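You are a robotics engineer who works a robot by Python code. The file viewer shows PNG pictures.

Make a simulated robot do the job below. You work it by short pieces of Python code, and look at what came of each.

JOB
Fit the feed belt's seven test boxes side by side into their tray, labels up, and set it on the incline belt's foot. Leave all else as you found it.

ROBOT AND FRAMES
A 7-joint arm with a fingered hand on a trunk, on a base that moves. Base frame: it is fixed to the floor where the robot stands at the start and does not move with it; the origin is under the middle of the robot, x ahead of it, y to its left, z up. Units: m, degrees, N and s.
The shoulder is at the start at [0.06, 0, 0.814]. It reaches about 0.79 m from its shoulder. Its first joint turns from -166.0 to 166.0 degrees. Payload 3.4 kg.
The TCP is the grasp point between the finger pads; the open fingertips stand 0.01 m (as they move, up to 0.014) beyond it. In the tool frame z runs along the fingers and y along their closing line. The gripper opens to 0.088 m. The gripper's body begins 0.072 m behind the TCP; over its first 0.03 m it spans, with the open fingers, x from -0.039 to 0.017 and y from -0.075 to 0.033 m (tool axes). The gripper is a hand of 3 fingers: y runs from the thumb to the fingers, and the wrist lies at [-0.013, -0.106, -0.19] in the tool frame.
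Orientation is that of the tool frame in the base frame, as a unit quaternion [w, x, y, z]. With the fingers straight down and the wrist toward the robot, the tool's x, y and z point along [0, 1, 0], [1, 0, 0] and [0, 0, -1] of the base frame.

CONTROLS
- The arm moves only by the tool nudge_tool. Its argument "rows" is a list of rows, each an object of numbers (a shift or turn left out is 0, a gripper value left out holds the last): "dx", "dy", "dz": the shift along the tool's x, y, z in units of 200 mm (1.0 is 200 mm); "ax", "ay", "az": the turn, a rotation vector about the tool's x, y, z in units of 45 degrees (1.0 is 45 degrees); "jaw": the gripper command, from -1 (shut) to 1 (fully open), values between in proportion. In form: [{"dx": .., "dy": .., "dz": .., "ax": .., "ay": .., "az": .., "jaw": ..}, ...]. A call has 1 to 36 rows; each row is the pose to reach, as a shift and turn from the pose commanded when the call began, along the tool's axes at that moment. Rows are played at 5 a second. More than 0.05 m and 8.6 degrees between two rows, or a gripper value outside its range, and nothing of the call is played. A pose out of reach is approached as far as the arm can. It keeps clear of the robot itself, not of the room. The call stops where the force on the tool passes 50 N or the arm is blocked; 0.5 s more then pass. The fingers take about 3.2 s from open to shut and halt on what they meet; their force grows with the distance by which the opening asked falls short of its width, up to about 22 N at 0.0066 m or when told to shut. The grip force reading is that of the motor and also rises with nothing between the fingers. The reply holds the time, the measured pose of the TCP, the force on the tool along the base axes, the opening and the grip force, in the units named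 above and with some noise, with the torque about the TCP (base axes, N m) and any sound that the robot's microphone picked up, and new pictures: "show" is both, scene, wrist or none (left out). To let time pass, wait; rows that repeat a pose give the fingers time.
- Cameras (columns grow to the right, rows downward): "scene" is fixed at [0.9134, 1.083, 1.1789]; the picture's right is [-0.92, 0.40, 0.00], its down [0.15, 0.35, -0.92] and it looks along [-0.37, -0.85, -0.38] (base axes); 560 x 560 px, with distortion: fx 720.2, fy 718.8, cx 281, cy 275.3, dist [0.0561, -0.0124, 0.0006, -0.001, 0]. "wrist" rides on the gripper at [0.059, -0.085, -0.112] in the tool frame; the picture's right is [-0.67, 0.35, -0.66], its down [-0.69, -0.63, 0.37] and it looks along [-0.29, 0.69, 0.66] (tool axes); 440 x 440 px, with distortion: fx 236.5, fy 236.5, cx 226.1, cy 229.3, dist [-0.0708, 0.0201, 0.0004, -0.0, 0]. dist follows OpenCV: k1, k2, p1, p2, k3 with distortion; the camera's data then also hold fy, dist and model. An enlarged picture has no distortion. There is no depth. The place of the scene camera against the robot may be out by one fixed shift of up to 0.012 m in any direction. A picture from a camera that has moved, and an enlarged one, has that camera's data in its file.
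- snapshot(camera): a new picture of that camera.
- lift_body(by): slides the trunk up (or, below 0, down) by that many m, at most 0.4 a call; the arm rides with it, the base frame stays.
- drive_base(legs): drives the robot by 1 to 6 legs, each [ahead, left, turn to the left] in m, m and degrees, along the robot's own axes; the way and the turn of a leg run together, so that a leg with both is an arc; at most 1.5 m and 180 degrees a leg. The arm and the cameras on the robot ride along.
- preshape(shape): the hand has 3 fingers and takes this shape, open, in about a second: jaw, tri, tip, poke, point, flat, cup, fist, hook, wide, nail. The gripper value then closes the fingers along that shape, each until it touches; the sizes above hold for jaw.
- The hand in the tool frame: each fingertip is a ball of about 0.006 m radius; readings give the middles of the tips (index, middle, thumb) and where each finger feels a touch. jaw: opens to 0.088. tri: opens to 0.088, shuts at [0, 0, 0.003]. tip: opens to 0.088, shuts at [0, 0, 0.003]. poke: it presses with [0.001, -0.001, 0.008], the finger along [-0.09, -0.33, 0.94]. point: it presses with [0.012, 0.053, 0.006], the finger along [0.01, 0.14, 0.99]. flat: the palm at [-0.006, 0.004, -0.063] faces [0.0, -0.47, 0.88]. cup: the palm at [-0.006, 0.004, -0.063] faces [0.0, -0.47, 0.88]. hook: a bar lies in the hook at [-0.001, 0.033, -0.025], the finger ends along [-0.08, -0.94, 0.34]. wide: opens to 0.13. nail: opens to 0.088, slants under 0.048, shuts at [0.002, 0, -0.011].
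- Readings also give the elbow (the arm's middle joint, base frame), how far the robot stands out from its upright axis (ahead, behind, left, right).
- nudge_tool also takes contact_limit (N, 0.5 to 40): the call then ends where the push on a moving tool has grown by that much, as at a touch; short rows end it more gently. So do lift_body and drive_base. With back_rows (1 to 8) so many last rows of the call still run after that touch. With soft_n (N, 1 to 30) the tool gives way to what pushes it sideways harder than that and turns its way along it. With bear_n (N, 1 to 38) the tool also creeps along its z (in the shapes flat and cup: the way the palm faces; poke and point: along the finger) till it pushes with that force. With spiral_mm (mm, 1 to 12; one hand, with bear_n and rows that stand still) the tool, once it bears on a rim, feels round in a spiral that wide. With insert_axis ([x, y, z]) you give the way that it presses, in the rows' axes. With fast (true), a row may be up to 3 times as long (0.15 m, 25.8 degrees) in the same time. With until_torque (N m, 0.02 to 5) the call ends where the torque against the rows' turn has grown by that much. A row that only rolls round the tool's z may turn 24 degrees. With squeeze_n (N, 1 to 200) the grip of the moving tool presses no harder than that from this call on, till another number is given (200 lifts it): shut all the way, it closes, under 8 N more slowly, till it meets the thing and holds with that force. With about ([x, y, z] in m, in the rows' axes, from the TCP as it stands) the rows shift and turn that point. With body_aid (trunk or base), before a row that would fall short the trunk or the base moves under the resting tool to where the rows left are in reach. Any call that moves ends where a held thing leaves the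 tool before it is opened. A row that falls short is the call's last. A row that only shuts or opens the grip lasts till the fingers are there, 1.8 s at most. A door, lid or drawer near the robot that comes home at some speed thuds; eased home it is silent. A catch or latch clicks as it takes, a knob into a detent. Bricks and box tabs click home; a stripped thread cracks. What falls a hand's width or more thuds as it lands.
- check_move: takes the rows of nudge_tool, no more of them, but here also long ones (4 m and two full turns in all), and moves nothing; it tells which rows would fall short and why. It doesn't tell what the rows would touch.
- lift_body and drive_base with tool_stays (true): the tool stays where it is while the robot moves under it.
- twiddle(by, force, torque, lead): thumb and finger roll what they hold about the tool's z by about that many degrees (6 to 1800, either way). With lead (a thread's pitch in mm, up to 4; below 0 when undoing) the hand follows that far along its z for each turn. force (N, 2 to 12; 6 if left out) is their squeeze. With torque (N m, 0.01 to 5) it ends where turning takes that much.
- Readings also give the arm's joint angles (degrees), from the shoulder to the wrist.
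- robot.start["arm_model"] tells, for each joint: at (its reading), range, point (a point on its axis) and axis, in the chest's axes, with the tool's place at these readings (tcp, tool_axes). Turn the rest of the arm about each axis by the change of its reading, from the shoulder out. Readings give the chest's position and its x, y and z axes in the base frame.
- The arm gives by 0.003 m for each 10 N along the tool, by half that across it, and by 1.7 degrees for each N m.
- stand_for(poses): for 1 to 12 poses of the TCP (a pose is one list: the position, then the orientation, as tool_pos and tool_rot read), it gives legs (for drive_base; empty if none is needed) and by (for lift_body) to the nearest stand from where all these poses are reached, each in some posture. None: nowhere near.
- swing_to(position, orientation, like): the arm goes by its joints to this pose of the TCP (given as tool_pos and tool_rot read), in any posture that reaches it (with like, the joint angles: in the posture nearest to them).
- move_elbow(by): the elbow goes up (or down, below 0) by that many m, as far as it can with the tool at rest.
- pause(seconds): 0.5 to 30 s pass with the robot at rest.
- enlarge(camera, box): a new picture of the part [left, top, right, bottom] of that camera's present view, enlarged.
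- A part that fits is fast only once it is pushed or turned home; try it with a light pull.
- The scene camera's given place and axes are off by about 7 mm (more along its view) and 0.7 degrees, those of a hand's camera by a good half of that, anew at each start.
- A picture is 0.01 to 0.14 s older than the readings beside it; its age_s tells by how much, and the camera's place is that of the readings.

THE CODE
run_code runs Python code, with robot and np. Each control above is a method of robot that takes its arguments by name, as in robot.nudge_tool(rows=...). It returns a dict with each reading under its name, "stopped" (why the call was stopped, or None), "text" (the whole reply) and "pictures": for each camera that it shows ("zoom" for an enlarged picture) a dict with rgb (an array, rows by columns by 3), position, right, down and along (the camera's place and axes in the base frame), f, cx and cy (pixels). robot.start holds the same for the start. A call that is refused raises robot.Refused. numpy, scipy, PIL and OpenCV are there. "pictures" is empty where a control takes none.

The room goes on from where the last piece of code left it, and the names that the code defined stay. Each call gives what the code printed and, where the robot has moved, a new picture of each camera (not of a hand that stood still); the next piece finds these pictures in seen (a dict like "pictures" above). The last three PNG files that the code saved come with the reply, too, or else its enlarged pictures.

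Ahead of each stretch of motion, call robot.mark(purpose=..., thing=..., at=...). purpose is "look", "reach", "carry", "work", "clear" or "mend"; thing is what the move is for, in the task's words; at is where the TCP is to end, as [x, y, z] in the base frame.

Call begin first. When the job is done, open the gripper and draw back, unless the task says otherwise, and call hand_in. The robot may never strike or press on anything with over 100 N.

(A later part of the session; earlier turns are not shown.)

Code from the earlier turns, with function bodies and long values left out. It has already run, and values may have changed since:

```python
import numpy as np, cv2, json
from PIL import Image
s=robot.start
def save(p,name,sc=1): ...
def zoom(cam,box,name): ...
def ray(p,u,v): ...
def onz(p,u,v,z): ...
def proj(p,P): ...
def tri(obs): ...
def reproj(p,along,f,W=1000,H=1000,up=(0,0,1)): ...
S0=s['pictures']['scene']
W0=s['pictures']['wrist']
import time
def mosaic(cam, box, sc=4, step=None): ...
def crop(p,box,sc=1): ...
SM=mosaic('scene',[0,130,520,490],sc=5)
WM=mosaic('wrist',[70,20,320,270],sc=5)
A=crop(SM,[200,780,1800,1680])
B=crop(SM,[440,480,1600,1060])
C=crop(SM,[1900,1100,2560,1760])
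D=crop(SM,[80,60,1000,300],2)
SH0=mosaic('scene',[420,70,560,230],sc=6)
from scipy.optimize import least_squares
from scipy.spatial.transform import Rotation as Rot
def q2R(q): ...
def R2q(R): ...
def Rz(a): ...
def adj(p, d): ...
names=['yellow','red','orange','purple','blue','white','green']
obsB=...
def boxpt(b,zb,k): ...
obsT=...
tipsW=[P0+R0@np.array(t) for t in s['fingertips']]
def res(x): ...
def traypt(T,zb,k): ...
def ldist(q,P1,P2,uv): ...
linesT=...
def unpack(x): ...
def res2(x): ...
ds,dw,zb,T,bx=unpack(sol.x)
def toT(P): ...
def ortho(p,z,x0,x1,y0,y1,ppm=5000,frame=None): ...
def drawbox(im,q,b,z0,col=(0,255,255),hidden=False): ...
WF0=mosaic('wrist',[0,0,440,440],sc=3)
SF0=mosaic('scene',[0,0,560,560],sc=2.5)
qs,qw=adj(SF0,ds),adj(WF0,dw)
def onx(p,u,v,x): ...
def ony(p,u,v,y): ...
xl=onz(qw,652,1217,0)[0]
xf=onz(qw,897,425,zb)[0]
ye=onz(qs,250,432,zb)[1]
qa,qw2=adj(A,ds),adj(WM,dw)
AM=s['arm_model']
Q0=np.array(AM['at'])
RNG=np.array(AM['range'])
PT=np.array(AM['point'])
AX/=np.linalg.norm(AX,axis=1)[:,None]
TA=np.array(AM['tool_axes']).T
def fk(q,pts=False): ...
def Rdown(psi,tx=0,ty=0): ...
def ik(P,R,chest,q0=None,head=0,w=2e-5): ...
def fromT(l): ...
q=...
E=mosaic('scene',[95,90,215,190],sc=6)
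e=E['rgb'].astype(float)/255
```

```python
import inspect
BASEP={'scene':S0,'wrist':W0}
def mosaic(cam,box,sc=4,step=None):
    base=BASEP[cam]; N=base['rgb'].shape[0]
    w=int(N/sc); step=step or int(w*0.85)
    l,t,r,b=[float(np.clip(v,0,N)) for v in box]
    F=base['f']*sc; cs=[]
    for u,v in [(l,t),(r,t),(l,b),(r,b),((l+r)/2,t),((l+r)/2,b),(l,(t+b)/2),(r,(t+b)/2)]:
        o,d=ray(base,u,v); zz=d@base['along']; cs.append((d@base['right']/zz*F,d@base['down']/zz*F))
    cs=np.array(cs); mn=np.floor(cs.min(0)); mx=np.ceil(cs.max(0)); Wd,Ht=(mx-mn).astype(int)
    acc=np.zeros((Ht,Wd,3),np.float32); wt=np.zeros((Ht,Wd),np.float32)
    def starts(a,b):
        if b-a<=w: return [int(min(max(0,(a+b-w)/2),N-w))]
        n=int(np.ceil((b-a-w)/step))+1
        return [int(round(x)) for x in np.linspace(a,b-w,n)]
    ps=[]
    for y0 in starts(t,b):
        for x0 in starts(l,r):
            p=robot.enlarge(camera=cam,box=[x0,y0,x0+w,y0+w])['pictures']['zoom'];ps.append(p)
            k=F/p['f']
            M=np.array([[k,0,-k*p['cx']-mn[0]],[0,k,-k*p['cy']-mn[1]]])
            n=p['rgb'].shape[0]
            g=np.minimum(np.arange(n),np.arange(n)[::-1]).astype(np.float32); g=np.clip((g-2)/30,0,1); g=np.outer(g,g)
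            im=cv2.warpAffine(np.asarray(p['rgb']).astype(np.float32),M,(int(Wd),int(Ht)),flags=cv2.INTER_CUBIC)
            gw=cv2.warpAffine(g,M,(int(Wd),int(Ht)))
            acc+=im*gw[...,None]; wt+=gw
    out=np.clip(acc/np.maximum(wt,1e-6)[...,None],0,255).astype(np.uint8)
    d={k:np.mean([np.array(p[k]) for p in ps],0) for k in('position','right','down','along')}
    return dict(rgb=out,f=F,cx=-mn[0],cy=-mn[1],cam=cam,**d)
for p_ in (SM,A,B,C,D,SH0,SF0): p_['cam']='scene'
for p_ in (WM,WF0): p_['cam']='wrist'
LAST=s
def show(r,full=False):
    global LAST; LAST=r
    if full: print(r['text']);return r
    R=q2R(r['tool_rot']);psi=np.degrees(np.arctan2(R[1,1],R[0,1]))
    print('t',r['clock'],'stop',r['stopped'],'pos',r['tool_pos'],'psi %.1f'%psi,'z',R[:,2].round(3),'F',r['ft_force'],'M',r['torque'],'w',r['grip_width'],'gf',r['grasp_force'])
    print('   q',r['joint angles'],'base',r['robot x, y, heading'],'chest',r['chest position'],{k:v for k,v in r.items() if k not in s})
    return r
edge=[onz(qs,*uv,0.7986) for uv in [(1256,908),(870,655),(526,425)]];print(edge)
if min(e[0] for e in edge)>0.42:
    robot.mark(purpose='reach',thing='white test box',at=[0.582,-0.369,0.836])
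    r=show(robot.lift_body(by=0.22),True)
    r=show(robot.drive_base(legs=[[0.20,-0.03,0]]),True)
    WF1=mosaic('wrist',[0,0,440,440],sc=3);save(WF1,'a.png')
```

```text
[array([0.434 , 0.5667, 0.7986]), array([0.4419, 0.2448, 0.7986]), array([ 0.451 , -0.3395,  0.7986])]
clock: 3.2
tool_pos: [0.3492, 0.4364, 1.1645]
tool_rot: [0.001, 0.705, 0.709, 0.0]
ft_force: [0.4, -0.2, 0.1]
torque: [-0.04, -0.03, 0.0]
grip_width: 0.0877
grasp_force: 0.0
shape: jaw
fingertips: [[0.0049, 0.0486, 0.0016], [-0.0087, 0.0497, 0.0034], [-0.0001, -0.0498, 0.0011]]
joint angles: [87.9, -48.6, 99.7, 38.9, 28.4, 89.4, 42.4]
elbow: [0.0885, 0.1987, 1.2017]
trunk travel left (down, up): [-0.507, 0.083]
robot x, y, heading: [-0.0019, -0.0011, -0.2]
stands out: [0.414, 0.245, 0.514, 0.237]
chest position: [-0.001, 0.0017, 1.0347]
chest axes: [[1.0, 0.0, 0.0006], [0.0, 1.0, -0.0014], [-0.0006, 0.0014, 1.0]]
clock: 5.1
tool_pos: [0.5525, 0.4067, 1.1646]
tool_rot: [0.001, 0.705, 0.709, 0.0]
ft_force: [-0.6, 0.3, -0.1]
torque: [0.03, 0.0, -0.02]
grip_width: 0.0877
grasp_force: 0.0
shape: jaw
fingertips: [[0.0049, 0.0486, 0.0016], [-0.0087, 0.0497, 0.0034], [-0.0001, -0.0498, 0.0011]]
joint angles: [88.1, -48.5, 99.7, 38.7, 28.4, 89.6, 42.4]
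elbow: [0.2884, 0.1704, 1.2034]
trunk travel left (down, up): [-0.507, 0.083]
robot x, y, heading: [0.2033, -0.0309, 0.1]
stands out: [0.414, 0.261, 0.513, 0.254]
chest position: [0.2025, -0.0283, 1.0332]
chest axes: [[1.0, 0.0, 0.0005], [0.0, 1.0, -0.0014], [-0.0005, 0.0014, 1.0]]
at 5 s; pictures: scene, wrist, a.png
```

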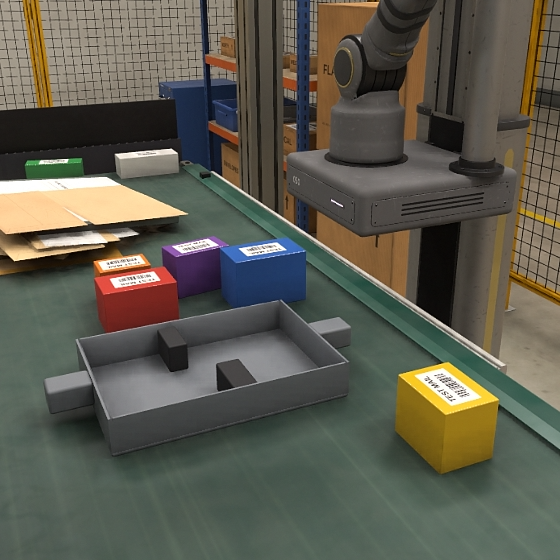

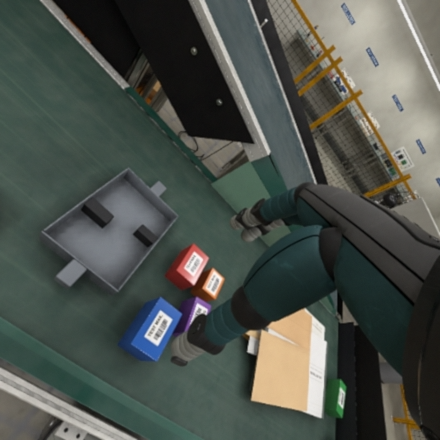

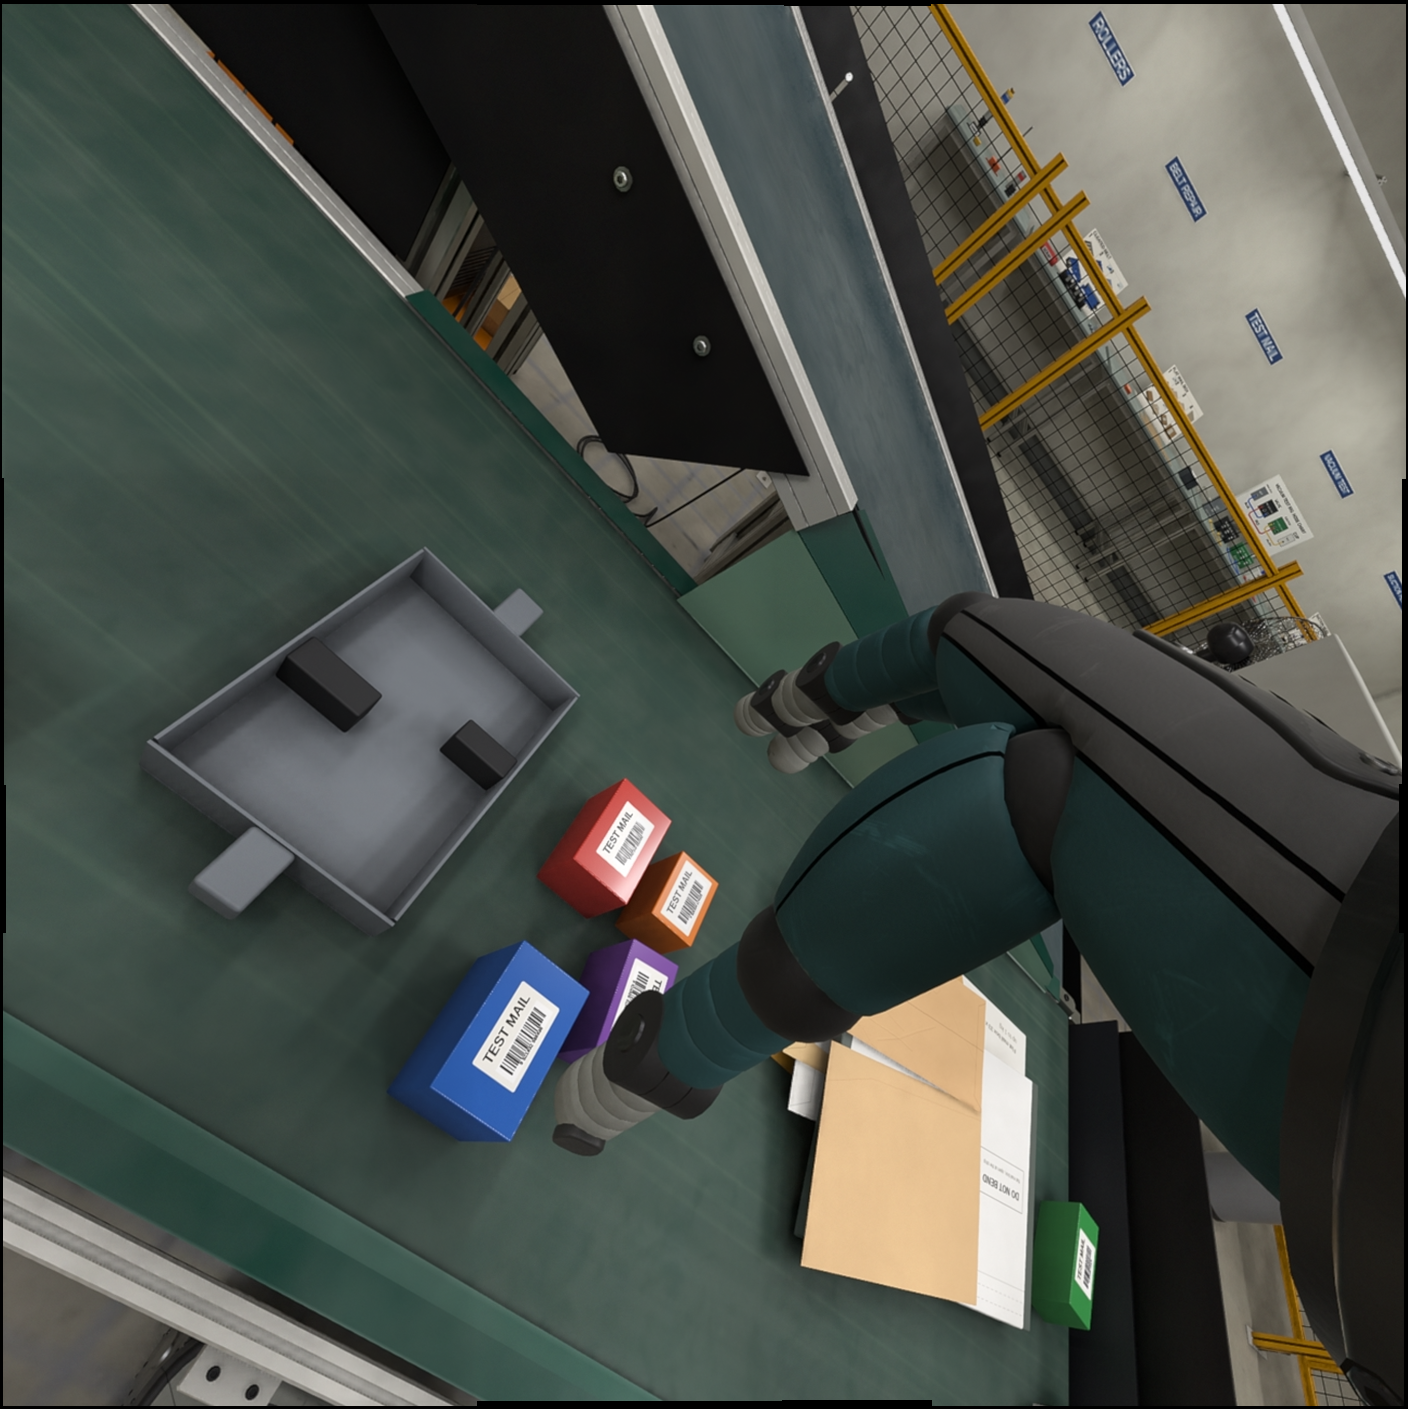

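```python
WM1=mosaic('wrist',[40,165,350,425],sc=5)
from scipy.ndimage import map_coordinates, gaussian_filter
# ---- generic rounded-cuboid edge model. A body: (centre, R, half sizes, radius)
def body_of(b,z0,r=0.001): return (np.array([b[0],b[1],z0+b[5]/2]),Rz(b[2]),np.array(b[3:6])/2,r)
def tray_bodies(T,RB,z0,Rt=None):
    cx,cy,yaw,a,b,t,fl,H,zf,e,e2,e3=T; Rr=Rz(yaw) if Rt is None else Rt; o=np.array([cx,cy,z0]); out={}
    hh=H-zf; ang=np.arctan2(fl,hh)
    for sx in(-1,1): out['wx%+d'%sx]=(o+Rr@np.array([sx*(a+fl/2+t/2),0,zf+hh/2]),Rr@Rot.from_rotvec([0,sx*ang,0]).as_matrix(),np.array([t/2,b+e,hh/2]),0.0)
    for sy in(-1,1): out['wy%+d'%sy]=(o+Rr@np.array([0,sy*(b+fl/2+t/2),zf+hh/2]),Rr@Rot.from_rotvec([-sy*ang,0,0]).as_matrix(),np.array([a+e2,t/2,hh/2]),0.0)
    x0,x1,y1,x2,x3,y2,hr,hl,hw,hz0,hz1=RB
    out['rib1']=(o+Rr@np.array([(x0+x1)/2,(y1-b)/2,zf+hr/2]),Rr,np.array([(x1-x0)/2,(y1+b)/2,hr/2]),0.002)
    out['rib2']=(o+Rr@np.array([(x2+x3)/2,(y2+b)/2,zf+hr/2]),Rr,np.array([(x3-x2)/2,(b-y2)/2,hr/2]),0.002)
    for sx in(-1,1): out['h%+d'%sx]=(o+Rr@np.array([sx*(a+t+hl)/2,0,(hz0+hz1)/2]),Rr,np.array([(hl-a-t)/2,hw/2,(hz1-hz0)/2]),0.003)
    return out
EDGES=[(ax,s1,s2) for ax in range(3) for s1 in(-1,1) for s2 in(-1,1)]
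def edge_pts(body,ed,cam):
    c,R,h,r=body; ax,s1,s2=ed; i,j=[k for k in range(3) if k!=ax]
    cl=R.T@(cam-c); v1=cl[i]*s1>h[i]; v2=cl[j]*s2>h[j]
    p=np.zeros(3);p[i]=s1*(h[i]-r);p[j]=s2*(h[j]-r)
    n=np.zeros(3)
    if v1 and v2: n[i]=s1;n[j]=s2
    else:
        d=p-cl; n[i]=-d[j];n[j]=d[i]
        if n[i]*s1+n[j]*s2<0:n=-n
    p=p+r*n/np.linalg.norm(n); e=np.zeros(3);e[ax]=h[ax]-r
    return c+R@(p-e),c+R@(p+e),int(v1)+int(v2)
def occluded(P,cam,bodies,skip,m=0.0004):
    occ=np.zeros(len(P),bool)
    for k,(c,R,h,r) in bodies.items():
        if k==skip: continue
        o=R.T@(cam-c); d=(P-cam)@R; d[np.abs(d)<1e-12]=1e-12
        t1=(-h-m-o)/d;t2=(h+m-o)/d; tn=np.minimum(t1,t2).max(1);tf=np.maximum(t1,t2).min(1)
        occ|=(tn<tf)&(tn<1)&(tf>0)
    return occ
def prep(p):
    if 'g' not in p:
        im=np.asarray(p['rgb']).astype(np.float32); p['g']=cv2.GaussianBlur(np.sqrt(im+8)*16,(0,0),1.0); p['ok']=cv2.erode((im.sum(2)>0).astype(np.uint8),np.ones((9,9),np.uint8))
    return p['g']
def find_edges(p,q,bodies,keys,win=6,thr=2.0,sp=12,mask=None):
    g=prep(p);H,W=g.shape[:2];cam=np.array(q['position']);out=[]
    for k in keys:
        for ed in EDGES:
            P1,P2,nv=edge_pts(bodies[k],ed,cam)
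            if nv==0: continue
            if min((P1-cam)@q['along'],(P2-cam)@q['along'])<0.02: continue
            a,b=proj(q,P1),proj(q,P2);L=np.linalg.norm(b-a)
            if L<25: continue
            n=int(min(max(L/sp,5),40)); ts=np.linspace(0.06,0.94,n); P=P1+ts[:,None]*(P2-P1)
            uv=proj(q,P); ok=~occluded(P,cam,bodies,k)&(uv[:,0]>win+3)&(uv[:,0]<W-win-4)&(uv[:,1]>win+3)&(uv[:,1]<H-win-4)
            uv=uv[ok]
            if len(uv): uv=uv[p['ok'][uv[:,1].astype(int),uv[:,0].astype(int)]>0]
            if mask is not None and len(uv): uv=uv[mask[uv[:,1].astype(int),uv[:,0].astype(int)]==0]
            if len(uv)<3: continue
            tv=(b-a)/L;nn=np.array([-tv[1],tv[0]]); ss=np.arange(-win-1,win+1.01,0.5); al=np.arange(-4,4.1,2)
            S=uv[:,None,None,:]+ss[None,:,None,None]*nn+al[None,None,:,None]*tv
            pr=np.stack([map_coordinates(g[...,ch],[S[...,1],S[...,0]],order=1,mode='nearest').mean(2) for ch in range(3)],-1)
            gr=np.linalg.norm(pr[:,2:]-pr[:,:-2],axis=-1); s2=ss[1:-1]
            pts=[]
            for i in range(len(uv)):
                sc=gr[i]*np.exp(-0.5*(s2/(win*0.8))**2); 
                loc=[j for j in range(1,len(s2)-1) if gr[i,j]>=gr[i,j-1] and gr[i,j]>=gr[i,j+1] and gr[i,j]>thr]
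                if not loc: continue
                j=max(loc,key=lambda j:sc[j]); y0,y1,y2=gr[i,j-1:j+2]; off=s2[j]+0.25*(y0-y2)/(y0-2*y1+y2-1e-9)
                pts.append(uv[i]+off*nn)
            if len(pts)>=3: out.append((k,ed,np.array(pts),nv))
    return out
def edge_res(q,bodies,obs):
    r=[];cam=np.array(q['position'])
    for k,ed,pts,nv in obs:
        P1,P2,_=edge_pts(bodies[k],ed,cam);a,b=proj(q,P1),proj(q,P2);t=(b-a)/np.linalg.norm(b-a)
        d=(pts-a)@np.array([-t[1],t[0]])
        sg=1.0 if nv==1 or bodies[k][3]==0 else 2.5
        d=d/sg; d=np.sign(d)*np.sqrt(2*np.log1p(d*d/2)+1e-18)
        r.append(d*np.sqrt(min(1,6/len(pts))))
    return np.concatenate(r) if r else np.zeros(0)
def draw(p,q,bodies,keys,obs=None,col=(0,255,255)):
    im=np.ascontiguousarray(np.asarray(p['rgb']).astype(np.uint8)).copy();cam=np.array(q['position'])
    for k in keys:
        for ed in EDGES:
            P1,P2,nv=edge_pts(bodies[k],ed,cam)
            if nv==0 or min((P1-cam)@q['along'],(P2-cam)@q['along'])<0.02: continue
            L=np.linalg.norm(proj(q,P1)-proj(q,P2)); P=P1+np.linspace(0,1,int(min(L/7,300))+2)[:,None]*(P2-P1)
            for u,v in proj(q,P[~occluded(P,cam,bodies,k,0)]): cv2.circle(im,(int(u*16),int(v*16)),10,col,-1,cv2.LINE_AA,4)
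    if obs:
        for k,ed,pts,nv in obs:
            for u,v in pts: cv2.circle(im,(int(u*16),int(v*16)),20,(255,0,255),-1,cv2.LINE_AA,4)
    return im
RB=np.array([0.0123,0.0315,-0.030,-0.0235,-0.0003,0.020,0.029,0.153,0.027,0.014,0.035])
q1=adj(WF1,dw);qb=adj(B,ds);qd=adj(D,ds)
for nm,o in {'or++':[(qb,50,238),(q1,683,852)],'or+-':[(qb,18,176),(q1,718,885)],'or--':[(qb,260,139),(q1,690,946)],'gr+-':[(qd,106,194),(q1,1099,1232)],'gr++':[(qd,84,240),(q1,1081,1202)],'gr--':[(qd,647,167),(q1,1090,1330)],
  'blue--':[(qb,981,57),(q1,510,1141)],'tray++':[(qa,331,666),(q1,425,548)],'tray--':[(qa,1193,69),(q1,392,926)],'pile':[(qs,466,532),(q1,801,1266)],'pile2':[(qs,262,440),(q1,1024,1328)],
  'skirt':[(qw,897,425),(q1,678,599)],'skirt2':[(qw,1036,338),(q1,796,530)],'skirt3':[(qw,1106,312),(q1,856,507)],'bolt':[(qw,980,128),(q1,701,346)],'plate':[(qw,851,261),(q1,609,452)],'edge':[(qw,662,102),(q1,405,296)]}.items():
    print(nm,*tri(o))
```

```text
or++ [0.7937 0.2624 0.8502] [0.0, 0.0]
or+- [0.7935 0.2207 0.851 ] [0.0004, 0.0004]
or-- [0.7327 0.2217 0.8517] [0.0, 0.0]
gr+- [ 0.8101 -0.3956  0.8448] [0.0005, 0.0005]
gr++ [ 0.819  -0.3506  0.8476] [0.0007, 0.0007]
gr-- [ 0.711  -0.365   0.8477] [0.0008, 0.0008]
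blue-- [0.5581 0.2829 0.8675] [0.0002, 0.0002]
tray++ [0.8436 0.5594 0.8392] [0.0003, 0.0003]
tray-- [0.6184 0.4015 0.8401] [0.0, 0.0]
pile [0.6082 0.0089 0.8265] [0.0003, 0.0003]
pile2 [ 0.6809 -0.2891  0.8246] [0.0012, 0.0012]
skirt [1.0655 0.3842 0.8077] [0.0002, 0.0002]
skirt2 [1.0888 0.3626 0.9512] [0.0005, 0.0005]
skirt3 [1.0995 0.342  1.007 ] [0.0015, 0.0015]
bolt [1.0714 0.5336 0.9997] [0.0002, 0.0002]
plate [1.0731 0.5334 0.8607] [0.0005, 0.0005]
edge [1.0706 0.7515 0.8083] [0.001, 0.001]
at 5 s; pictures: 121_zoom.png, 122_zoom.png, 123_zoom.png
```

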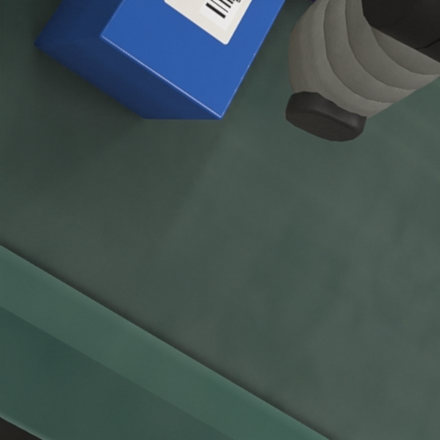

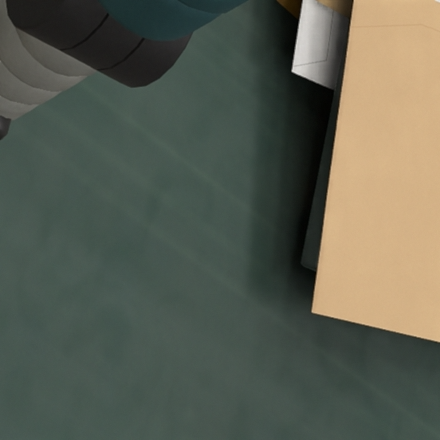

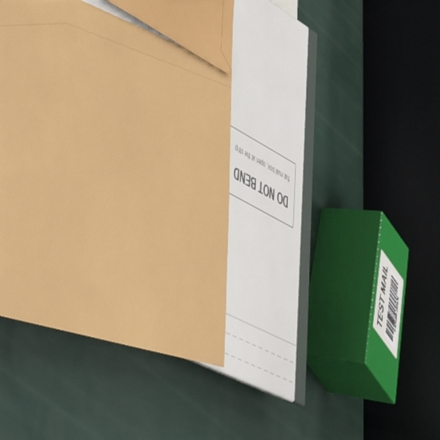

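```python
P=[0.60,-0.20,1.03];R=Rdown(-50)
q,e=ik(P,R,LAST['chest position'],[10,20,0,90,0,60,30]);print(q,e)
robot.mark(purpose='reach',thing='white test box',at=[0.582,-0.369,0.836])
try:
    r=show(robot.swing_to(position=P,orientation=R2q(R),like=[float(v) for v in q]))
    WF2=mosaic('wrist',[0,0,440,440],sc=3);save(WF2,'a.png')
except robot.Refused as ex: print('refused',ex)
```

```text
[ 21.4722 -13.3497   0.7792 123.4828 -27.2157  39.7802  45.7502] 1.618627613639684e-05
t 8.6 stop None pos [0.5998, -0.2, 1.0307] psi -50.0 z [ 0.005  0.004 -1.   ] F [-0.9, -0.5, -0.2] M [0.01, -0.01, 0.01] w 0.0878 gf 0.0
   q [21.8, -13.0, 1.1, 123.1, -26.8, 39.8, 45.7] base [0.2031, -0.031, 0.1] chest [0.2003, -0.0296, 1.0333] {}
at 9 s; pictures: scene, wrist, a.png
```

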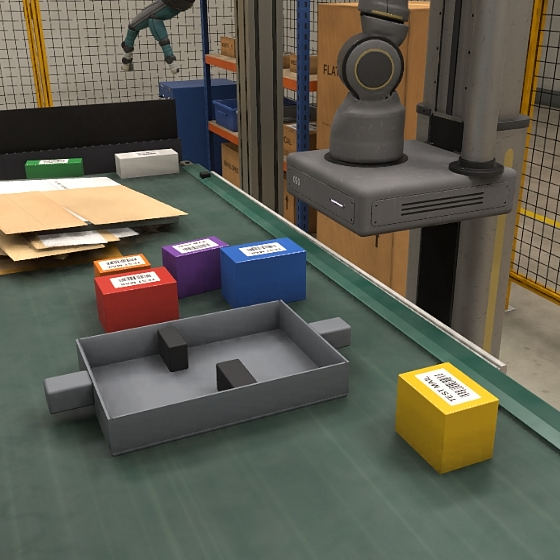

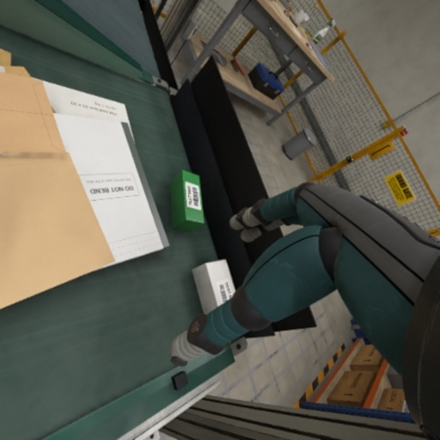

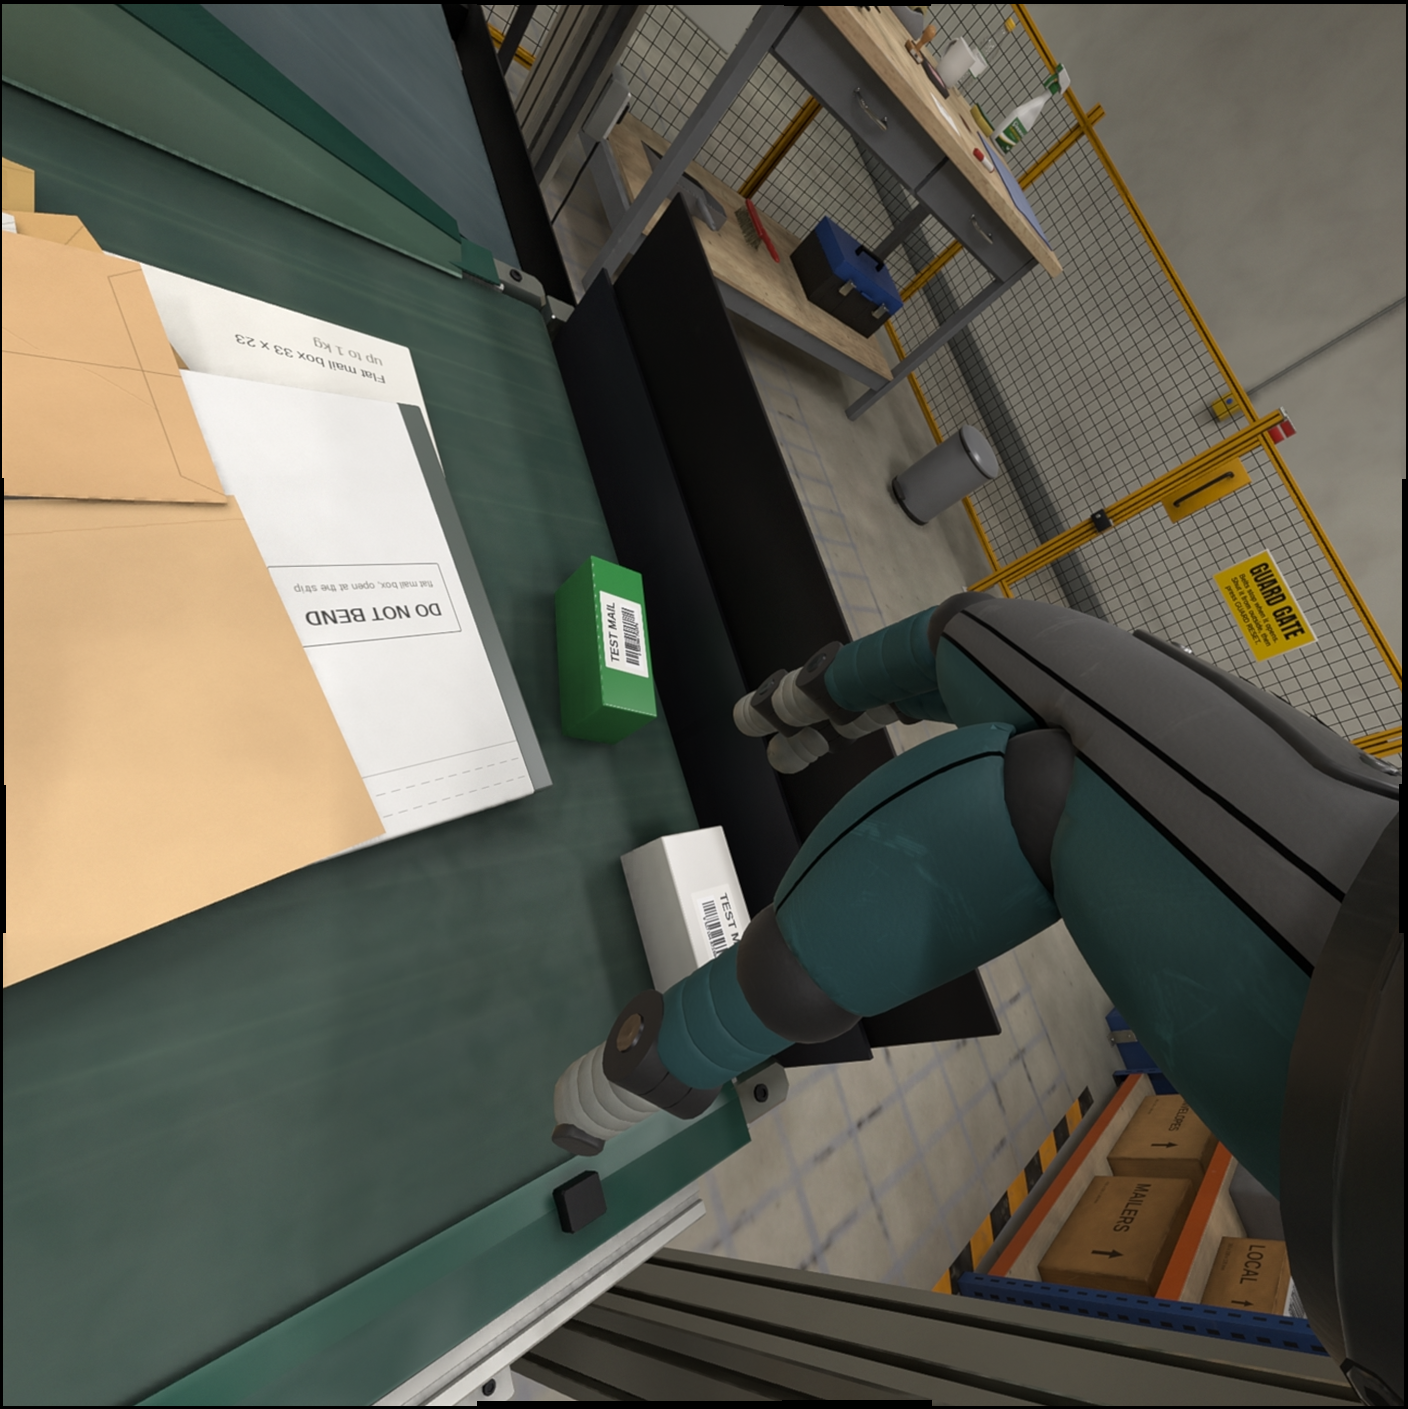

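```python
WM2=mosaic('wrist',[165,165,260,325],sc=6)
SH2=mosaic('scene',[105,0,198,93],sc=6);rSH2=LAST
q2=adj(WF2,dw)
for nm,o in {'low board':[(qs,445,343),(q2,873,1058)],'high board':[(qs,433,245),(q2,1001,1033)],'w++':[(qd,1018,172),(q2,662,837)],'w+-':[(qd,970,122),(q2,722,825)],'w++b':[(qd,1038,370),(q2,620,858)],
 'g++':[(qd,84,240),(q2,591,555)],'g--':[(qd,647,167),(q2,657,716)],'clip':[(qs,506,432),(q2,580,1200)],'low board far':[(q1,1117,1020),(q2,605,268)],'bolt':[(q1,1068,1002),(q2,515,274)]}.items(): print(nm,*tri(o))
def hz(p,u,v):
    o,d=ray(p,u,v);return o[:2],d[:2]/np.linalg.norm(d[:2])
def isect(a,b):
    t=np.linalg.solve(np.array([a[1],-b[1]]).T,b[0]-a[0]);return a[0]+t[0]*a[1]
for uv in [(660,1248),(1330,1352),(520,1368)]:
    print(hz(q2,*uv),isect(hz(q2,*uv),hz(qs,592,400)),isect(hz(q2,*uv),hz(qs,702,400)))
q=reproj(q2,[0.75,-0.6,-0.45],900,1400,1000);save(q,'a.png');U2=q
save(WM2,'b.png');save(SH2,'c.png')
```

```text
low board [ 0.485  -0.4546  0.8494] [0.0002, 0.0002]
high board [ 0.4896 -0.4586  0.934 ] [0.0006, 0.0006]
w++ [ 0.641  -0.3493  0.8423] [0.0003, 0.0003]
w+- [ 0.6411 -0.3966  0.8427] [0.0006, 0.0006]
w++b [ 0.6405 -0.3487  0.8016] [0.0001, 0.0001]
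g++ [ 0.8187 -0.3531  0.8467] [0.0003, 0.0003]
g-- [ 0.7109 -0.367   0.847 ] [0.0007, 0.0007]
clip [ 0.4914 -0.2692  0.8135] [0.0005, 0.0005]
low board far [ 1.0977 -0.4498  0.8495] [0.0, 0.0]
bolt [ 1.0885 -0.3846  0.8163] [0.0012, 0.0012]
(array([ 0.5914, -0.0934]), array([-0.545 , -0.8385])) [ 0.3387 -0.4822] [-0.01   -1.0187]
(array([ 0.5914, -0.0934]), array([-0.5414, -0.8407])) [ 0.3356 -0.4906] [-0.0219 -1.0457]
(array([ 0.5914, -0.0934]), array([-0.7227, -0.6912])) [ 0.4221 -0.2553] [ 0.2557 -0.4144]
at 9 s; pictures: a.png, b.png, c.png
```

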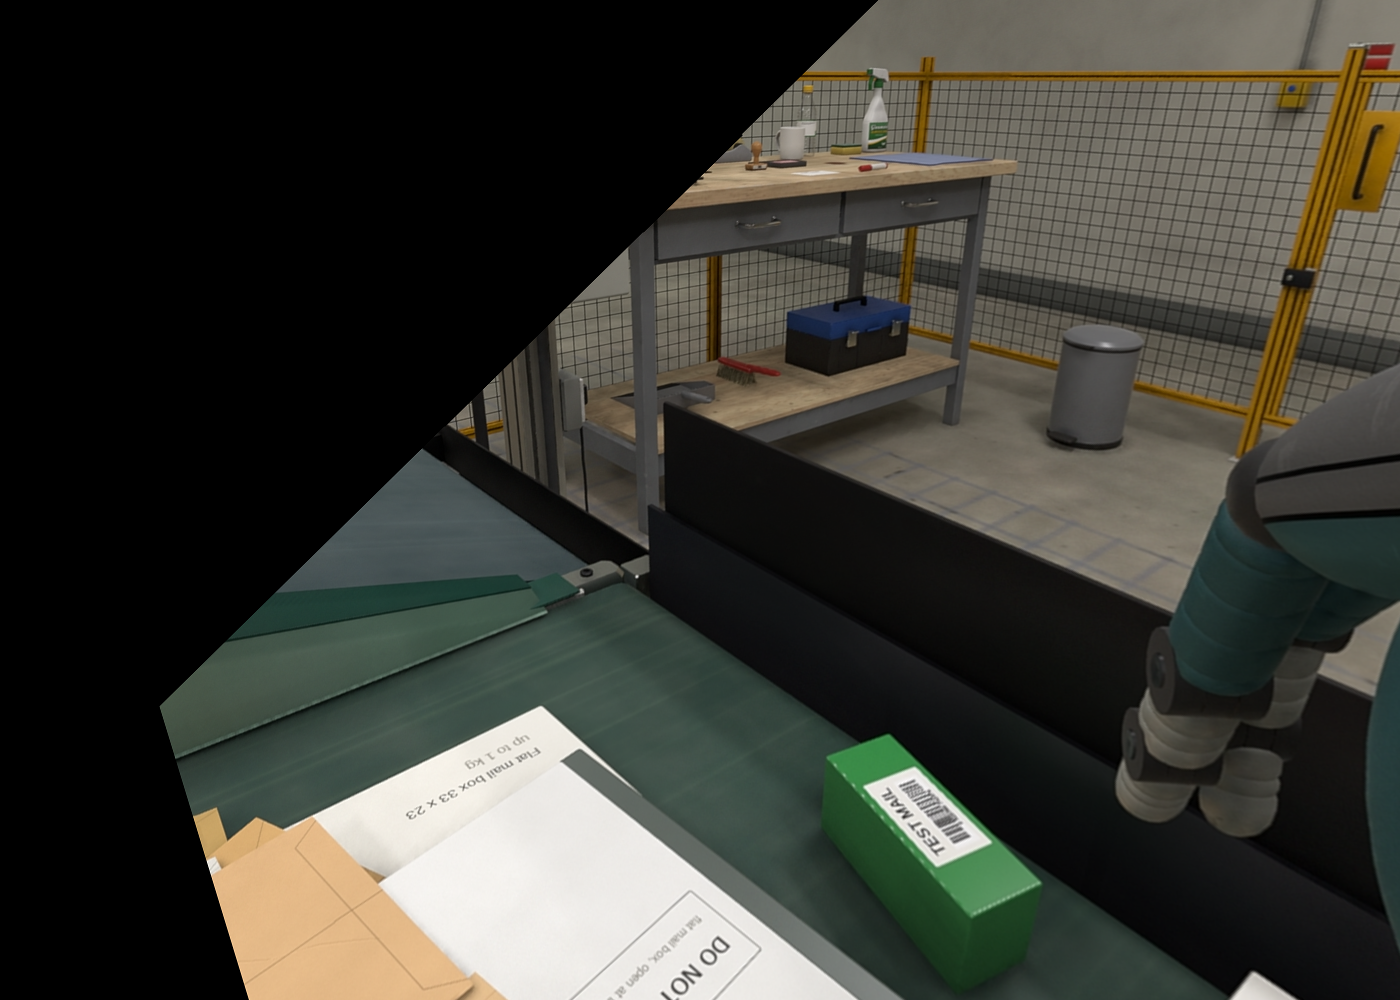

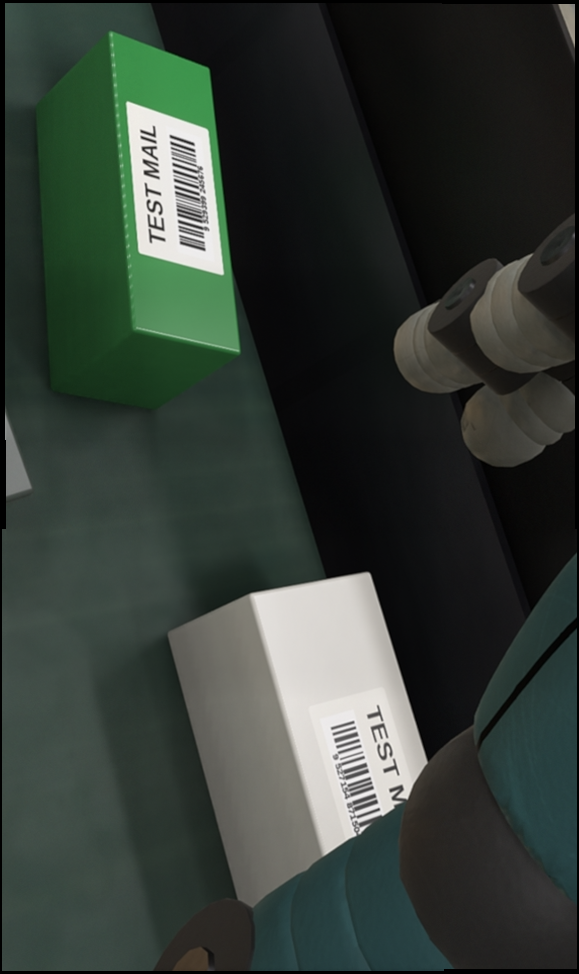

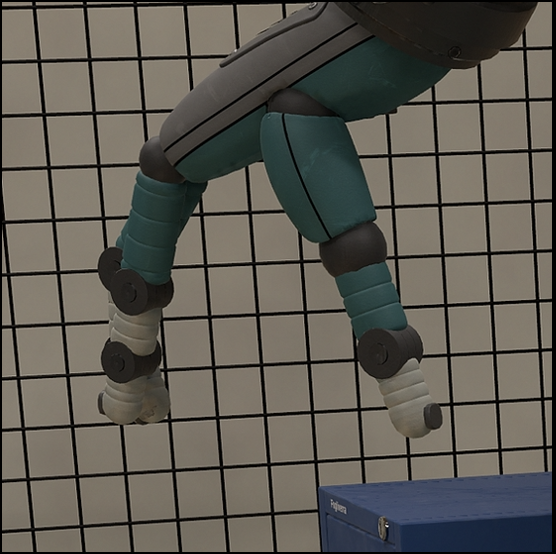

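```python
HANDPOLY=np.array([(545,1150),(545,1080),(610,1005),(660,980),(730,940),(770,895),(815,815),(860,770),(790,782),(755,760),(725,725),(735,690),(810,640),(925,600),(960,585),(1130,620),(1230,660),(1420,750),(1420,1420),(1340,1420),(1280,1250),(1060,920),(860,1025),(800,1052),(720,1095),(700,1128),(650,1118),(600,1165)],float)
HANDN=(HANDPOLY-[WF0['cx'],WF0['cy']])/WF0['f']
def handmask(p,poly=None):
    m=np.zeros(p['rgb'].shape[:2],np.uint8); cv2.fillPoly(m,[((HANDN if poly is None else poly)*p['f']+[p['cx'],p['cy']]).astype(np.int32)],1); return m
TK=['wx-1','wx+1','wy-1','wy+1','rib1','rib2','h-1','h+1']
mS=np.zeros(SM['rgb'].shape[:2],np.uint8);cv2.fillPoly(mS,[np.array([(0,252),(520,226),(640,300),(0,330)],np.int32)],1)
views=[(SM,names+TK,mS),(WM,['yellow','red','blue']+TK,handmask(WM)),(WM1,['red','blue','orange','purple']+TK,handmask(WM1)),(WM2,['white','green'],handmask(WM2))]
def unp(x): return x[:6],x[6:12],x[12],x[13:25],x[25:36],{n:x[36+6*i:42+6*i] for i,n in enumerate(names)},x[78:].reshape(-1,6)
def world(zb,T,RB,bx):
    b=tray_bodies(T,RB,zb); b.update({n:body_of(bx[n],zb) for n in names}); return b
def camsof(ds,dw,dv): return [adj(SM,ds)]+[adj(v[0],dw+dv[i]) for i,v in enumerate(views[1:])]
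bx['orange']=np.array([0.763,0.2425,0,0.0615,0.0437,0.048]);bx['green']=np.array([0.765,-0.360,-12.3,0.1025,0.0372,0.0445])
obsB['green'].append((WM2,'w',{(1,1,1):(110,31),(1,-1,1):(211,68),(-1,-1,1):(241,353),(-1,1,1):(132,330),(1,1,0):(37,107),(-1,1,0):(51,389),(-1,-1,0):(152,409)}))
obsB['white'].append((WM2,'w',{(1,1,1):(250,594),(1,-1,1):(371,572),(1,1,0):(167,634)}))
obsB['orange'].append((WF1,'w',{(1,1,1):(683,852),(1,-1,1):(718,885),(-1,-1,1):(690,946)}))
vid={id(WM):0,id(WF1):1,id(WM1):1,id(WM2):2}
R2_=q2R(rSH2['tool_rot']);tips2=[np.array(rSH2['tool_pos'])+R2_@np.array(t) for t in rSH2['fingertips']]
print(proj(adj(SH2,ds),tips2))
def resE(x,EO,wc):
    ds,dw,zb,T,RB,bx,dv=unp(x); r=[ds[:3]/0.008,ds[3:]/0.008,dw[:3]/0.003,dw[3:]/0.005,(dv[:,:3]/0.0005).ravel(),(dv[:,3:]/0.001).ravel(),(RB-RB0)/0.003]
    cm=lambda p,c: adj(p,ds if c=='s' else dw+dv[vid[id(p)]])
    for n in names:
        for p,c,o in obsB[n]:
            q=cm(p,c); r.append(((proj(q,[boxpt(bx[n],zb,k) for k in o])-np.array(list(o.values())))/wc).ravel())
    for p,c,o in obsT:
        q=cm(p,c); r.append(((proj(q,[traypt(T,zb,k) for k in o])-np.array(list(o.values())))/1.5).ravel())
    for p,c,k1,k2,pts in linesT:
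        q=cm(p,c); r.append([ldist(q,traypt(T,zb,k1),traypt(T,zb,k2),uv)/2 for uv in pts])
    r.append((proj(adj(SH0,ds),tipsW)-np.array([(305,755),(252,742),(692,684)])).ravel()/8)
    if EO:
        Wd=world(zb,T,RB,bx)
        for q,o in zip(camsof(ds,dw,dv),EO): r.append(edge_res(q,Wd,o))
    return np.concatenate(r)
RB0=RB.copy()
x=np.r_[ds,dw,zb,T,RB,np.concatenate([bx[n] for n in names]),np.zeros(18)]
t0=time.time()
x=least_squares(resE,x,args=(None,1.5),x_scale='jac',max_nfev=15).x
for win in(7,4,3):
    ds,dw,zb,T,RB,bx,dv=unp(x);Wd=world(zb,T,RB,bx);cs=camsof(ds,dw,dv)
    EO=[find_edges(v[0],q,Wd,v[1],win=win,mask=v[2]) for v,q in zip(views,cs)]
    so=least_squares(resE,x,args=(EO,6),x_scale='jac',max_nfev=10);x=so.x
ds,dw,zb,T,RB,bx,dv=unp(x);Wd=world(zb,T,RB,bx);cs=camsof(ds,dw,dv)
u=unp(np.sqrt(np.diag(np.linalg.inv(so.jac.T@so.jac))))
print(time.time()-t0,'rms',np.sqrt(np.mean(so.fun**2)));print(ds,u[0]);print(dw,u[1]);print(zb,u[2]);print(T*1000);print(u[3]*1000);print(RB*1000);print(dv)
for n in names: print(n,bx[n][:3],(bx[n][3:]*1000).round(1),u[5][n])
Image.fromarray(draw(WM1,cs[2],Wd,views[2][1],EO[2])[:1150,:1200]).save('a.png')
Image.fromarray(draw(SM,cs[0],Wd,views[0][1],EO[0])[480:1680,200:1800]).save('b.png')
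```

```text
[[127.9228 400.4222]
 [153.8018 401.7977]
 [416.3372 412.5041]]
33.132136821746826 rms 0.33075761178336194
[-0.0018  0.0007  0.0023  0.0012  0.002   0.009 ] [0.002  0.001  0.0032 0.0004 0.0016 0.0007]
[-0.002   0.0012 -0.001   0.0062  0.0066  0.0003] [0.0009 0.0018 0.0009 0.0015 0.0011 0.0013]
0.8018345236199608 0.0009564129809743131
[730.6562 479.3758 437.8438 109.6976  74.6835   2.1993   1.9012  37.6614   3.6138   4.1757  -0.0142   3.6168]
[ 1.7933  1.7309 96.7412  0.2611  0.1666  0.0512  0.0629  0.1093  0.0887  0.0958  0.1071  0.1475]
[ 12.052   31.8812 -29.9348 -23.9867  -0.0624  19.9375  30.0096 153.5     27.9773  13.7757  35.6913]
[[-0.0001 -0.      0.0001  0.0001  0.0002  0.0001]
 [ 0.0002 -0.     -0.0002  0.0001  0.0004  0.0001]
 [-0.0002  0.0001  0.0001  0.     -0.0003 -0.0003]]
yellow [0.5797 0.6576 0.5528] [52.6 67.7 57.6] [0.0016 0.0018 0.1464 0.0002 0.0002 0.0002]
red [0.7619 0.3103 0.2628] [83.8 52.7 53.5] [0.0018 0.0016 0.173  0.0002 0.0002 0.0002]
orange [0.7625 0.2405 0.2661] [61.8 42.8 49.5] [0.0019 0.0016 0.3054 0.0002 0.0003 0.0002]
purple [0.6678 0.2414 8.7392] [75.6 43.3 57.5] [0.0017 0.0015 0.32   0.0003 0.0004 0.0002]
blue [0.6024 0.309  0.5423] [92.6 55.7 65.5] [0.0016 0.0014 0.176  0.0002 0.0002 0.0002]
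white [ 0.5801 -0.3718 -0.1686] [119.5  48.3  41.1] [0.0019 0.0014 0.2313 0.0003 0.0003 0.0002]
green [  0.7632  -0.3598 -12.7309] [102.6  37.9  45.3] [0.0022 0.0014 0.1963 0.0003 0.0002 0.0002]
at 9 s; pictures: a.png, b.png
```

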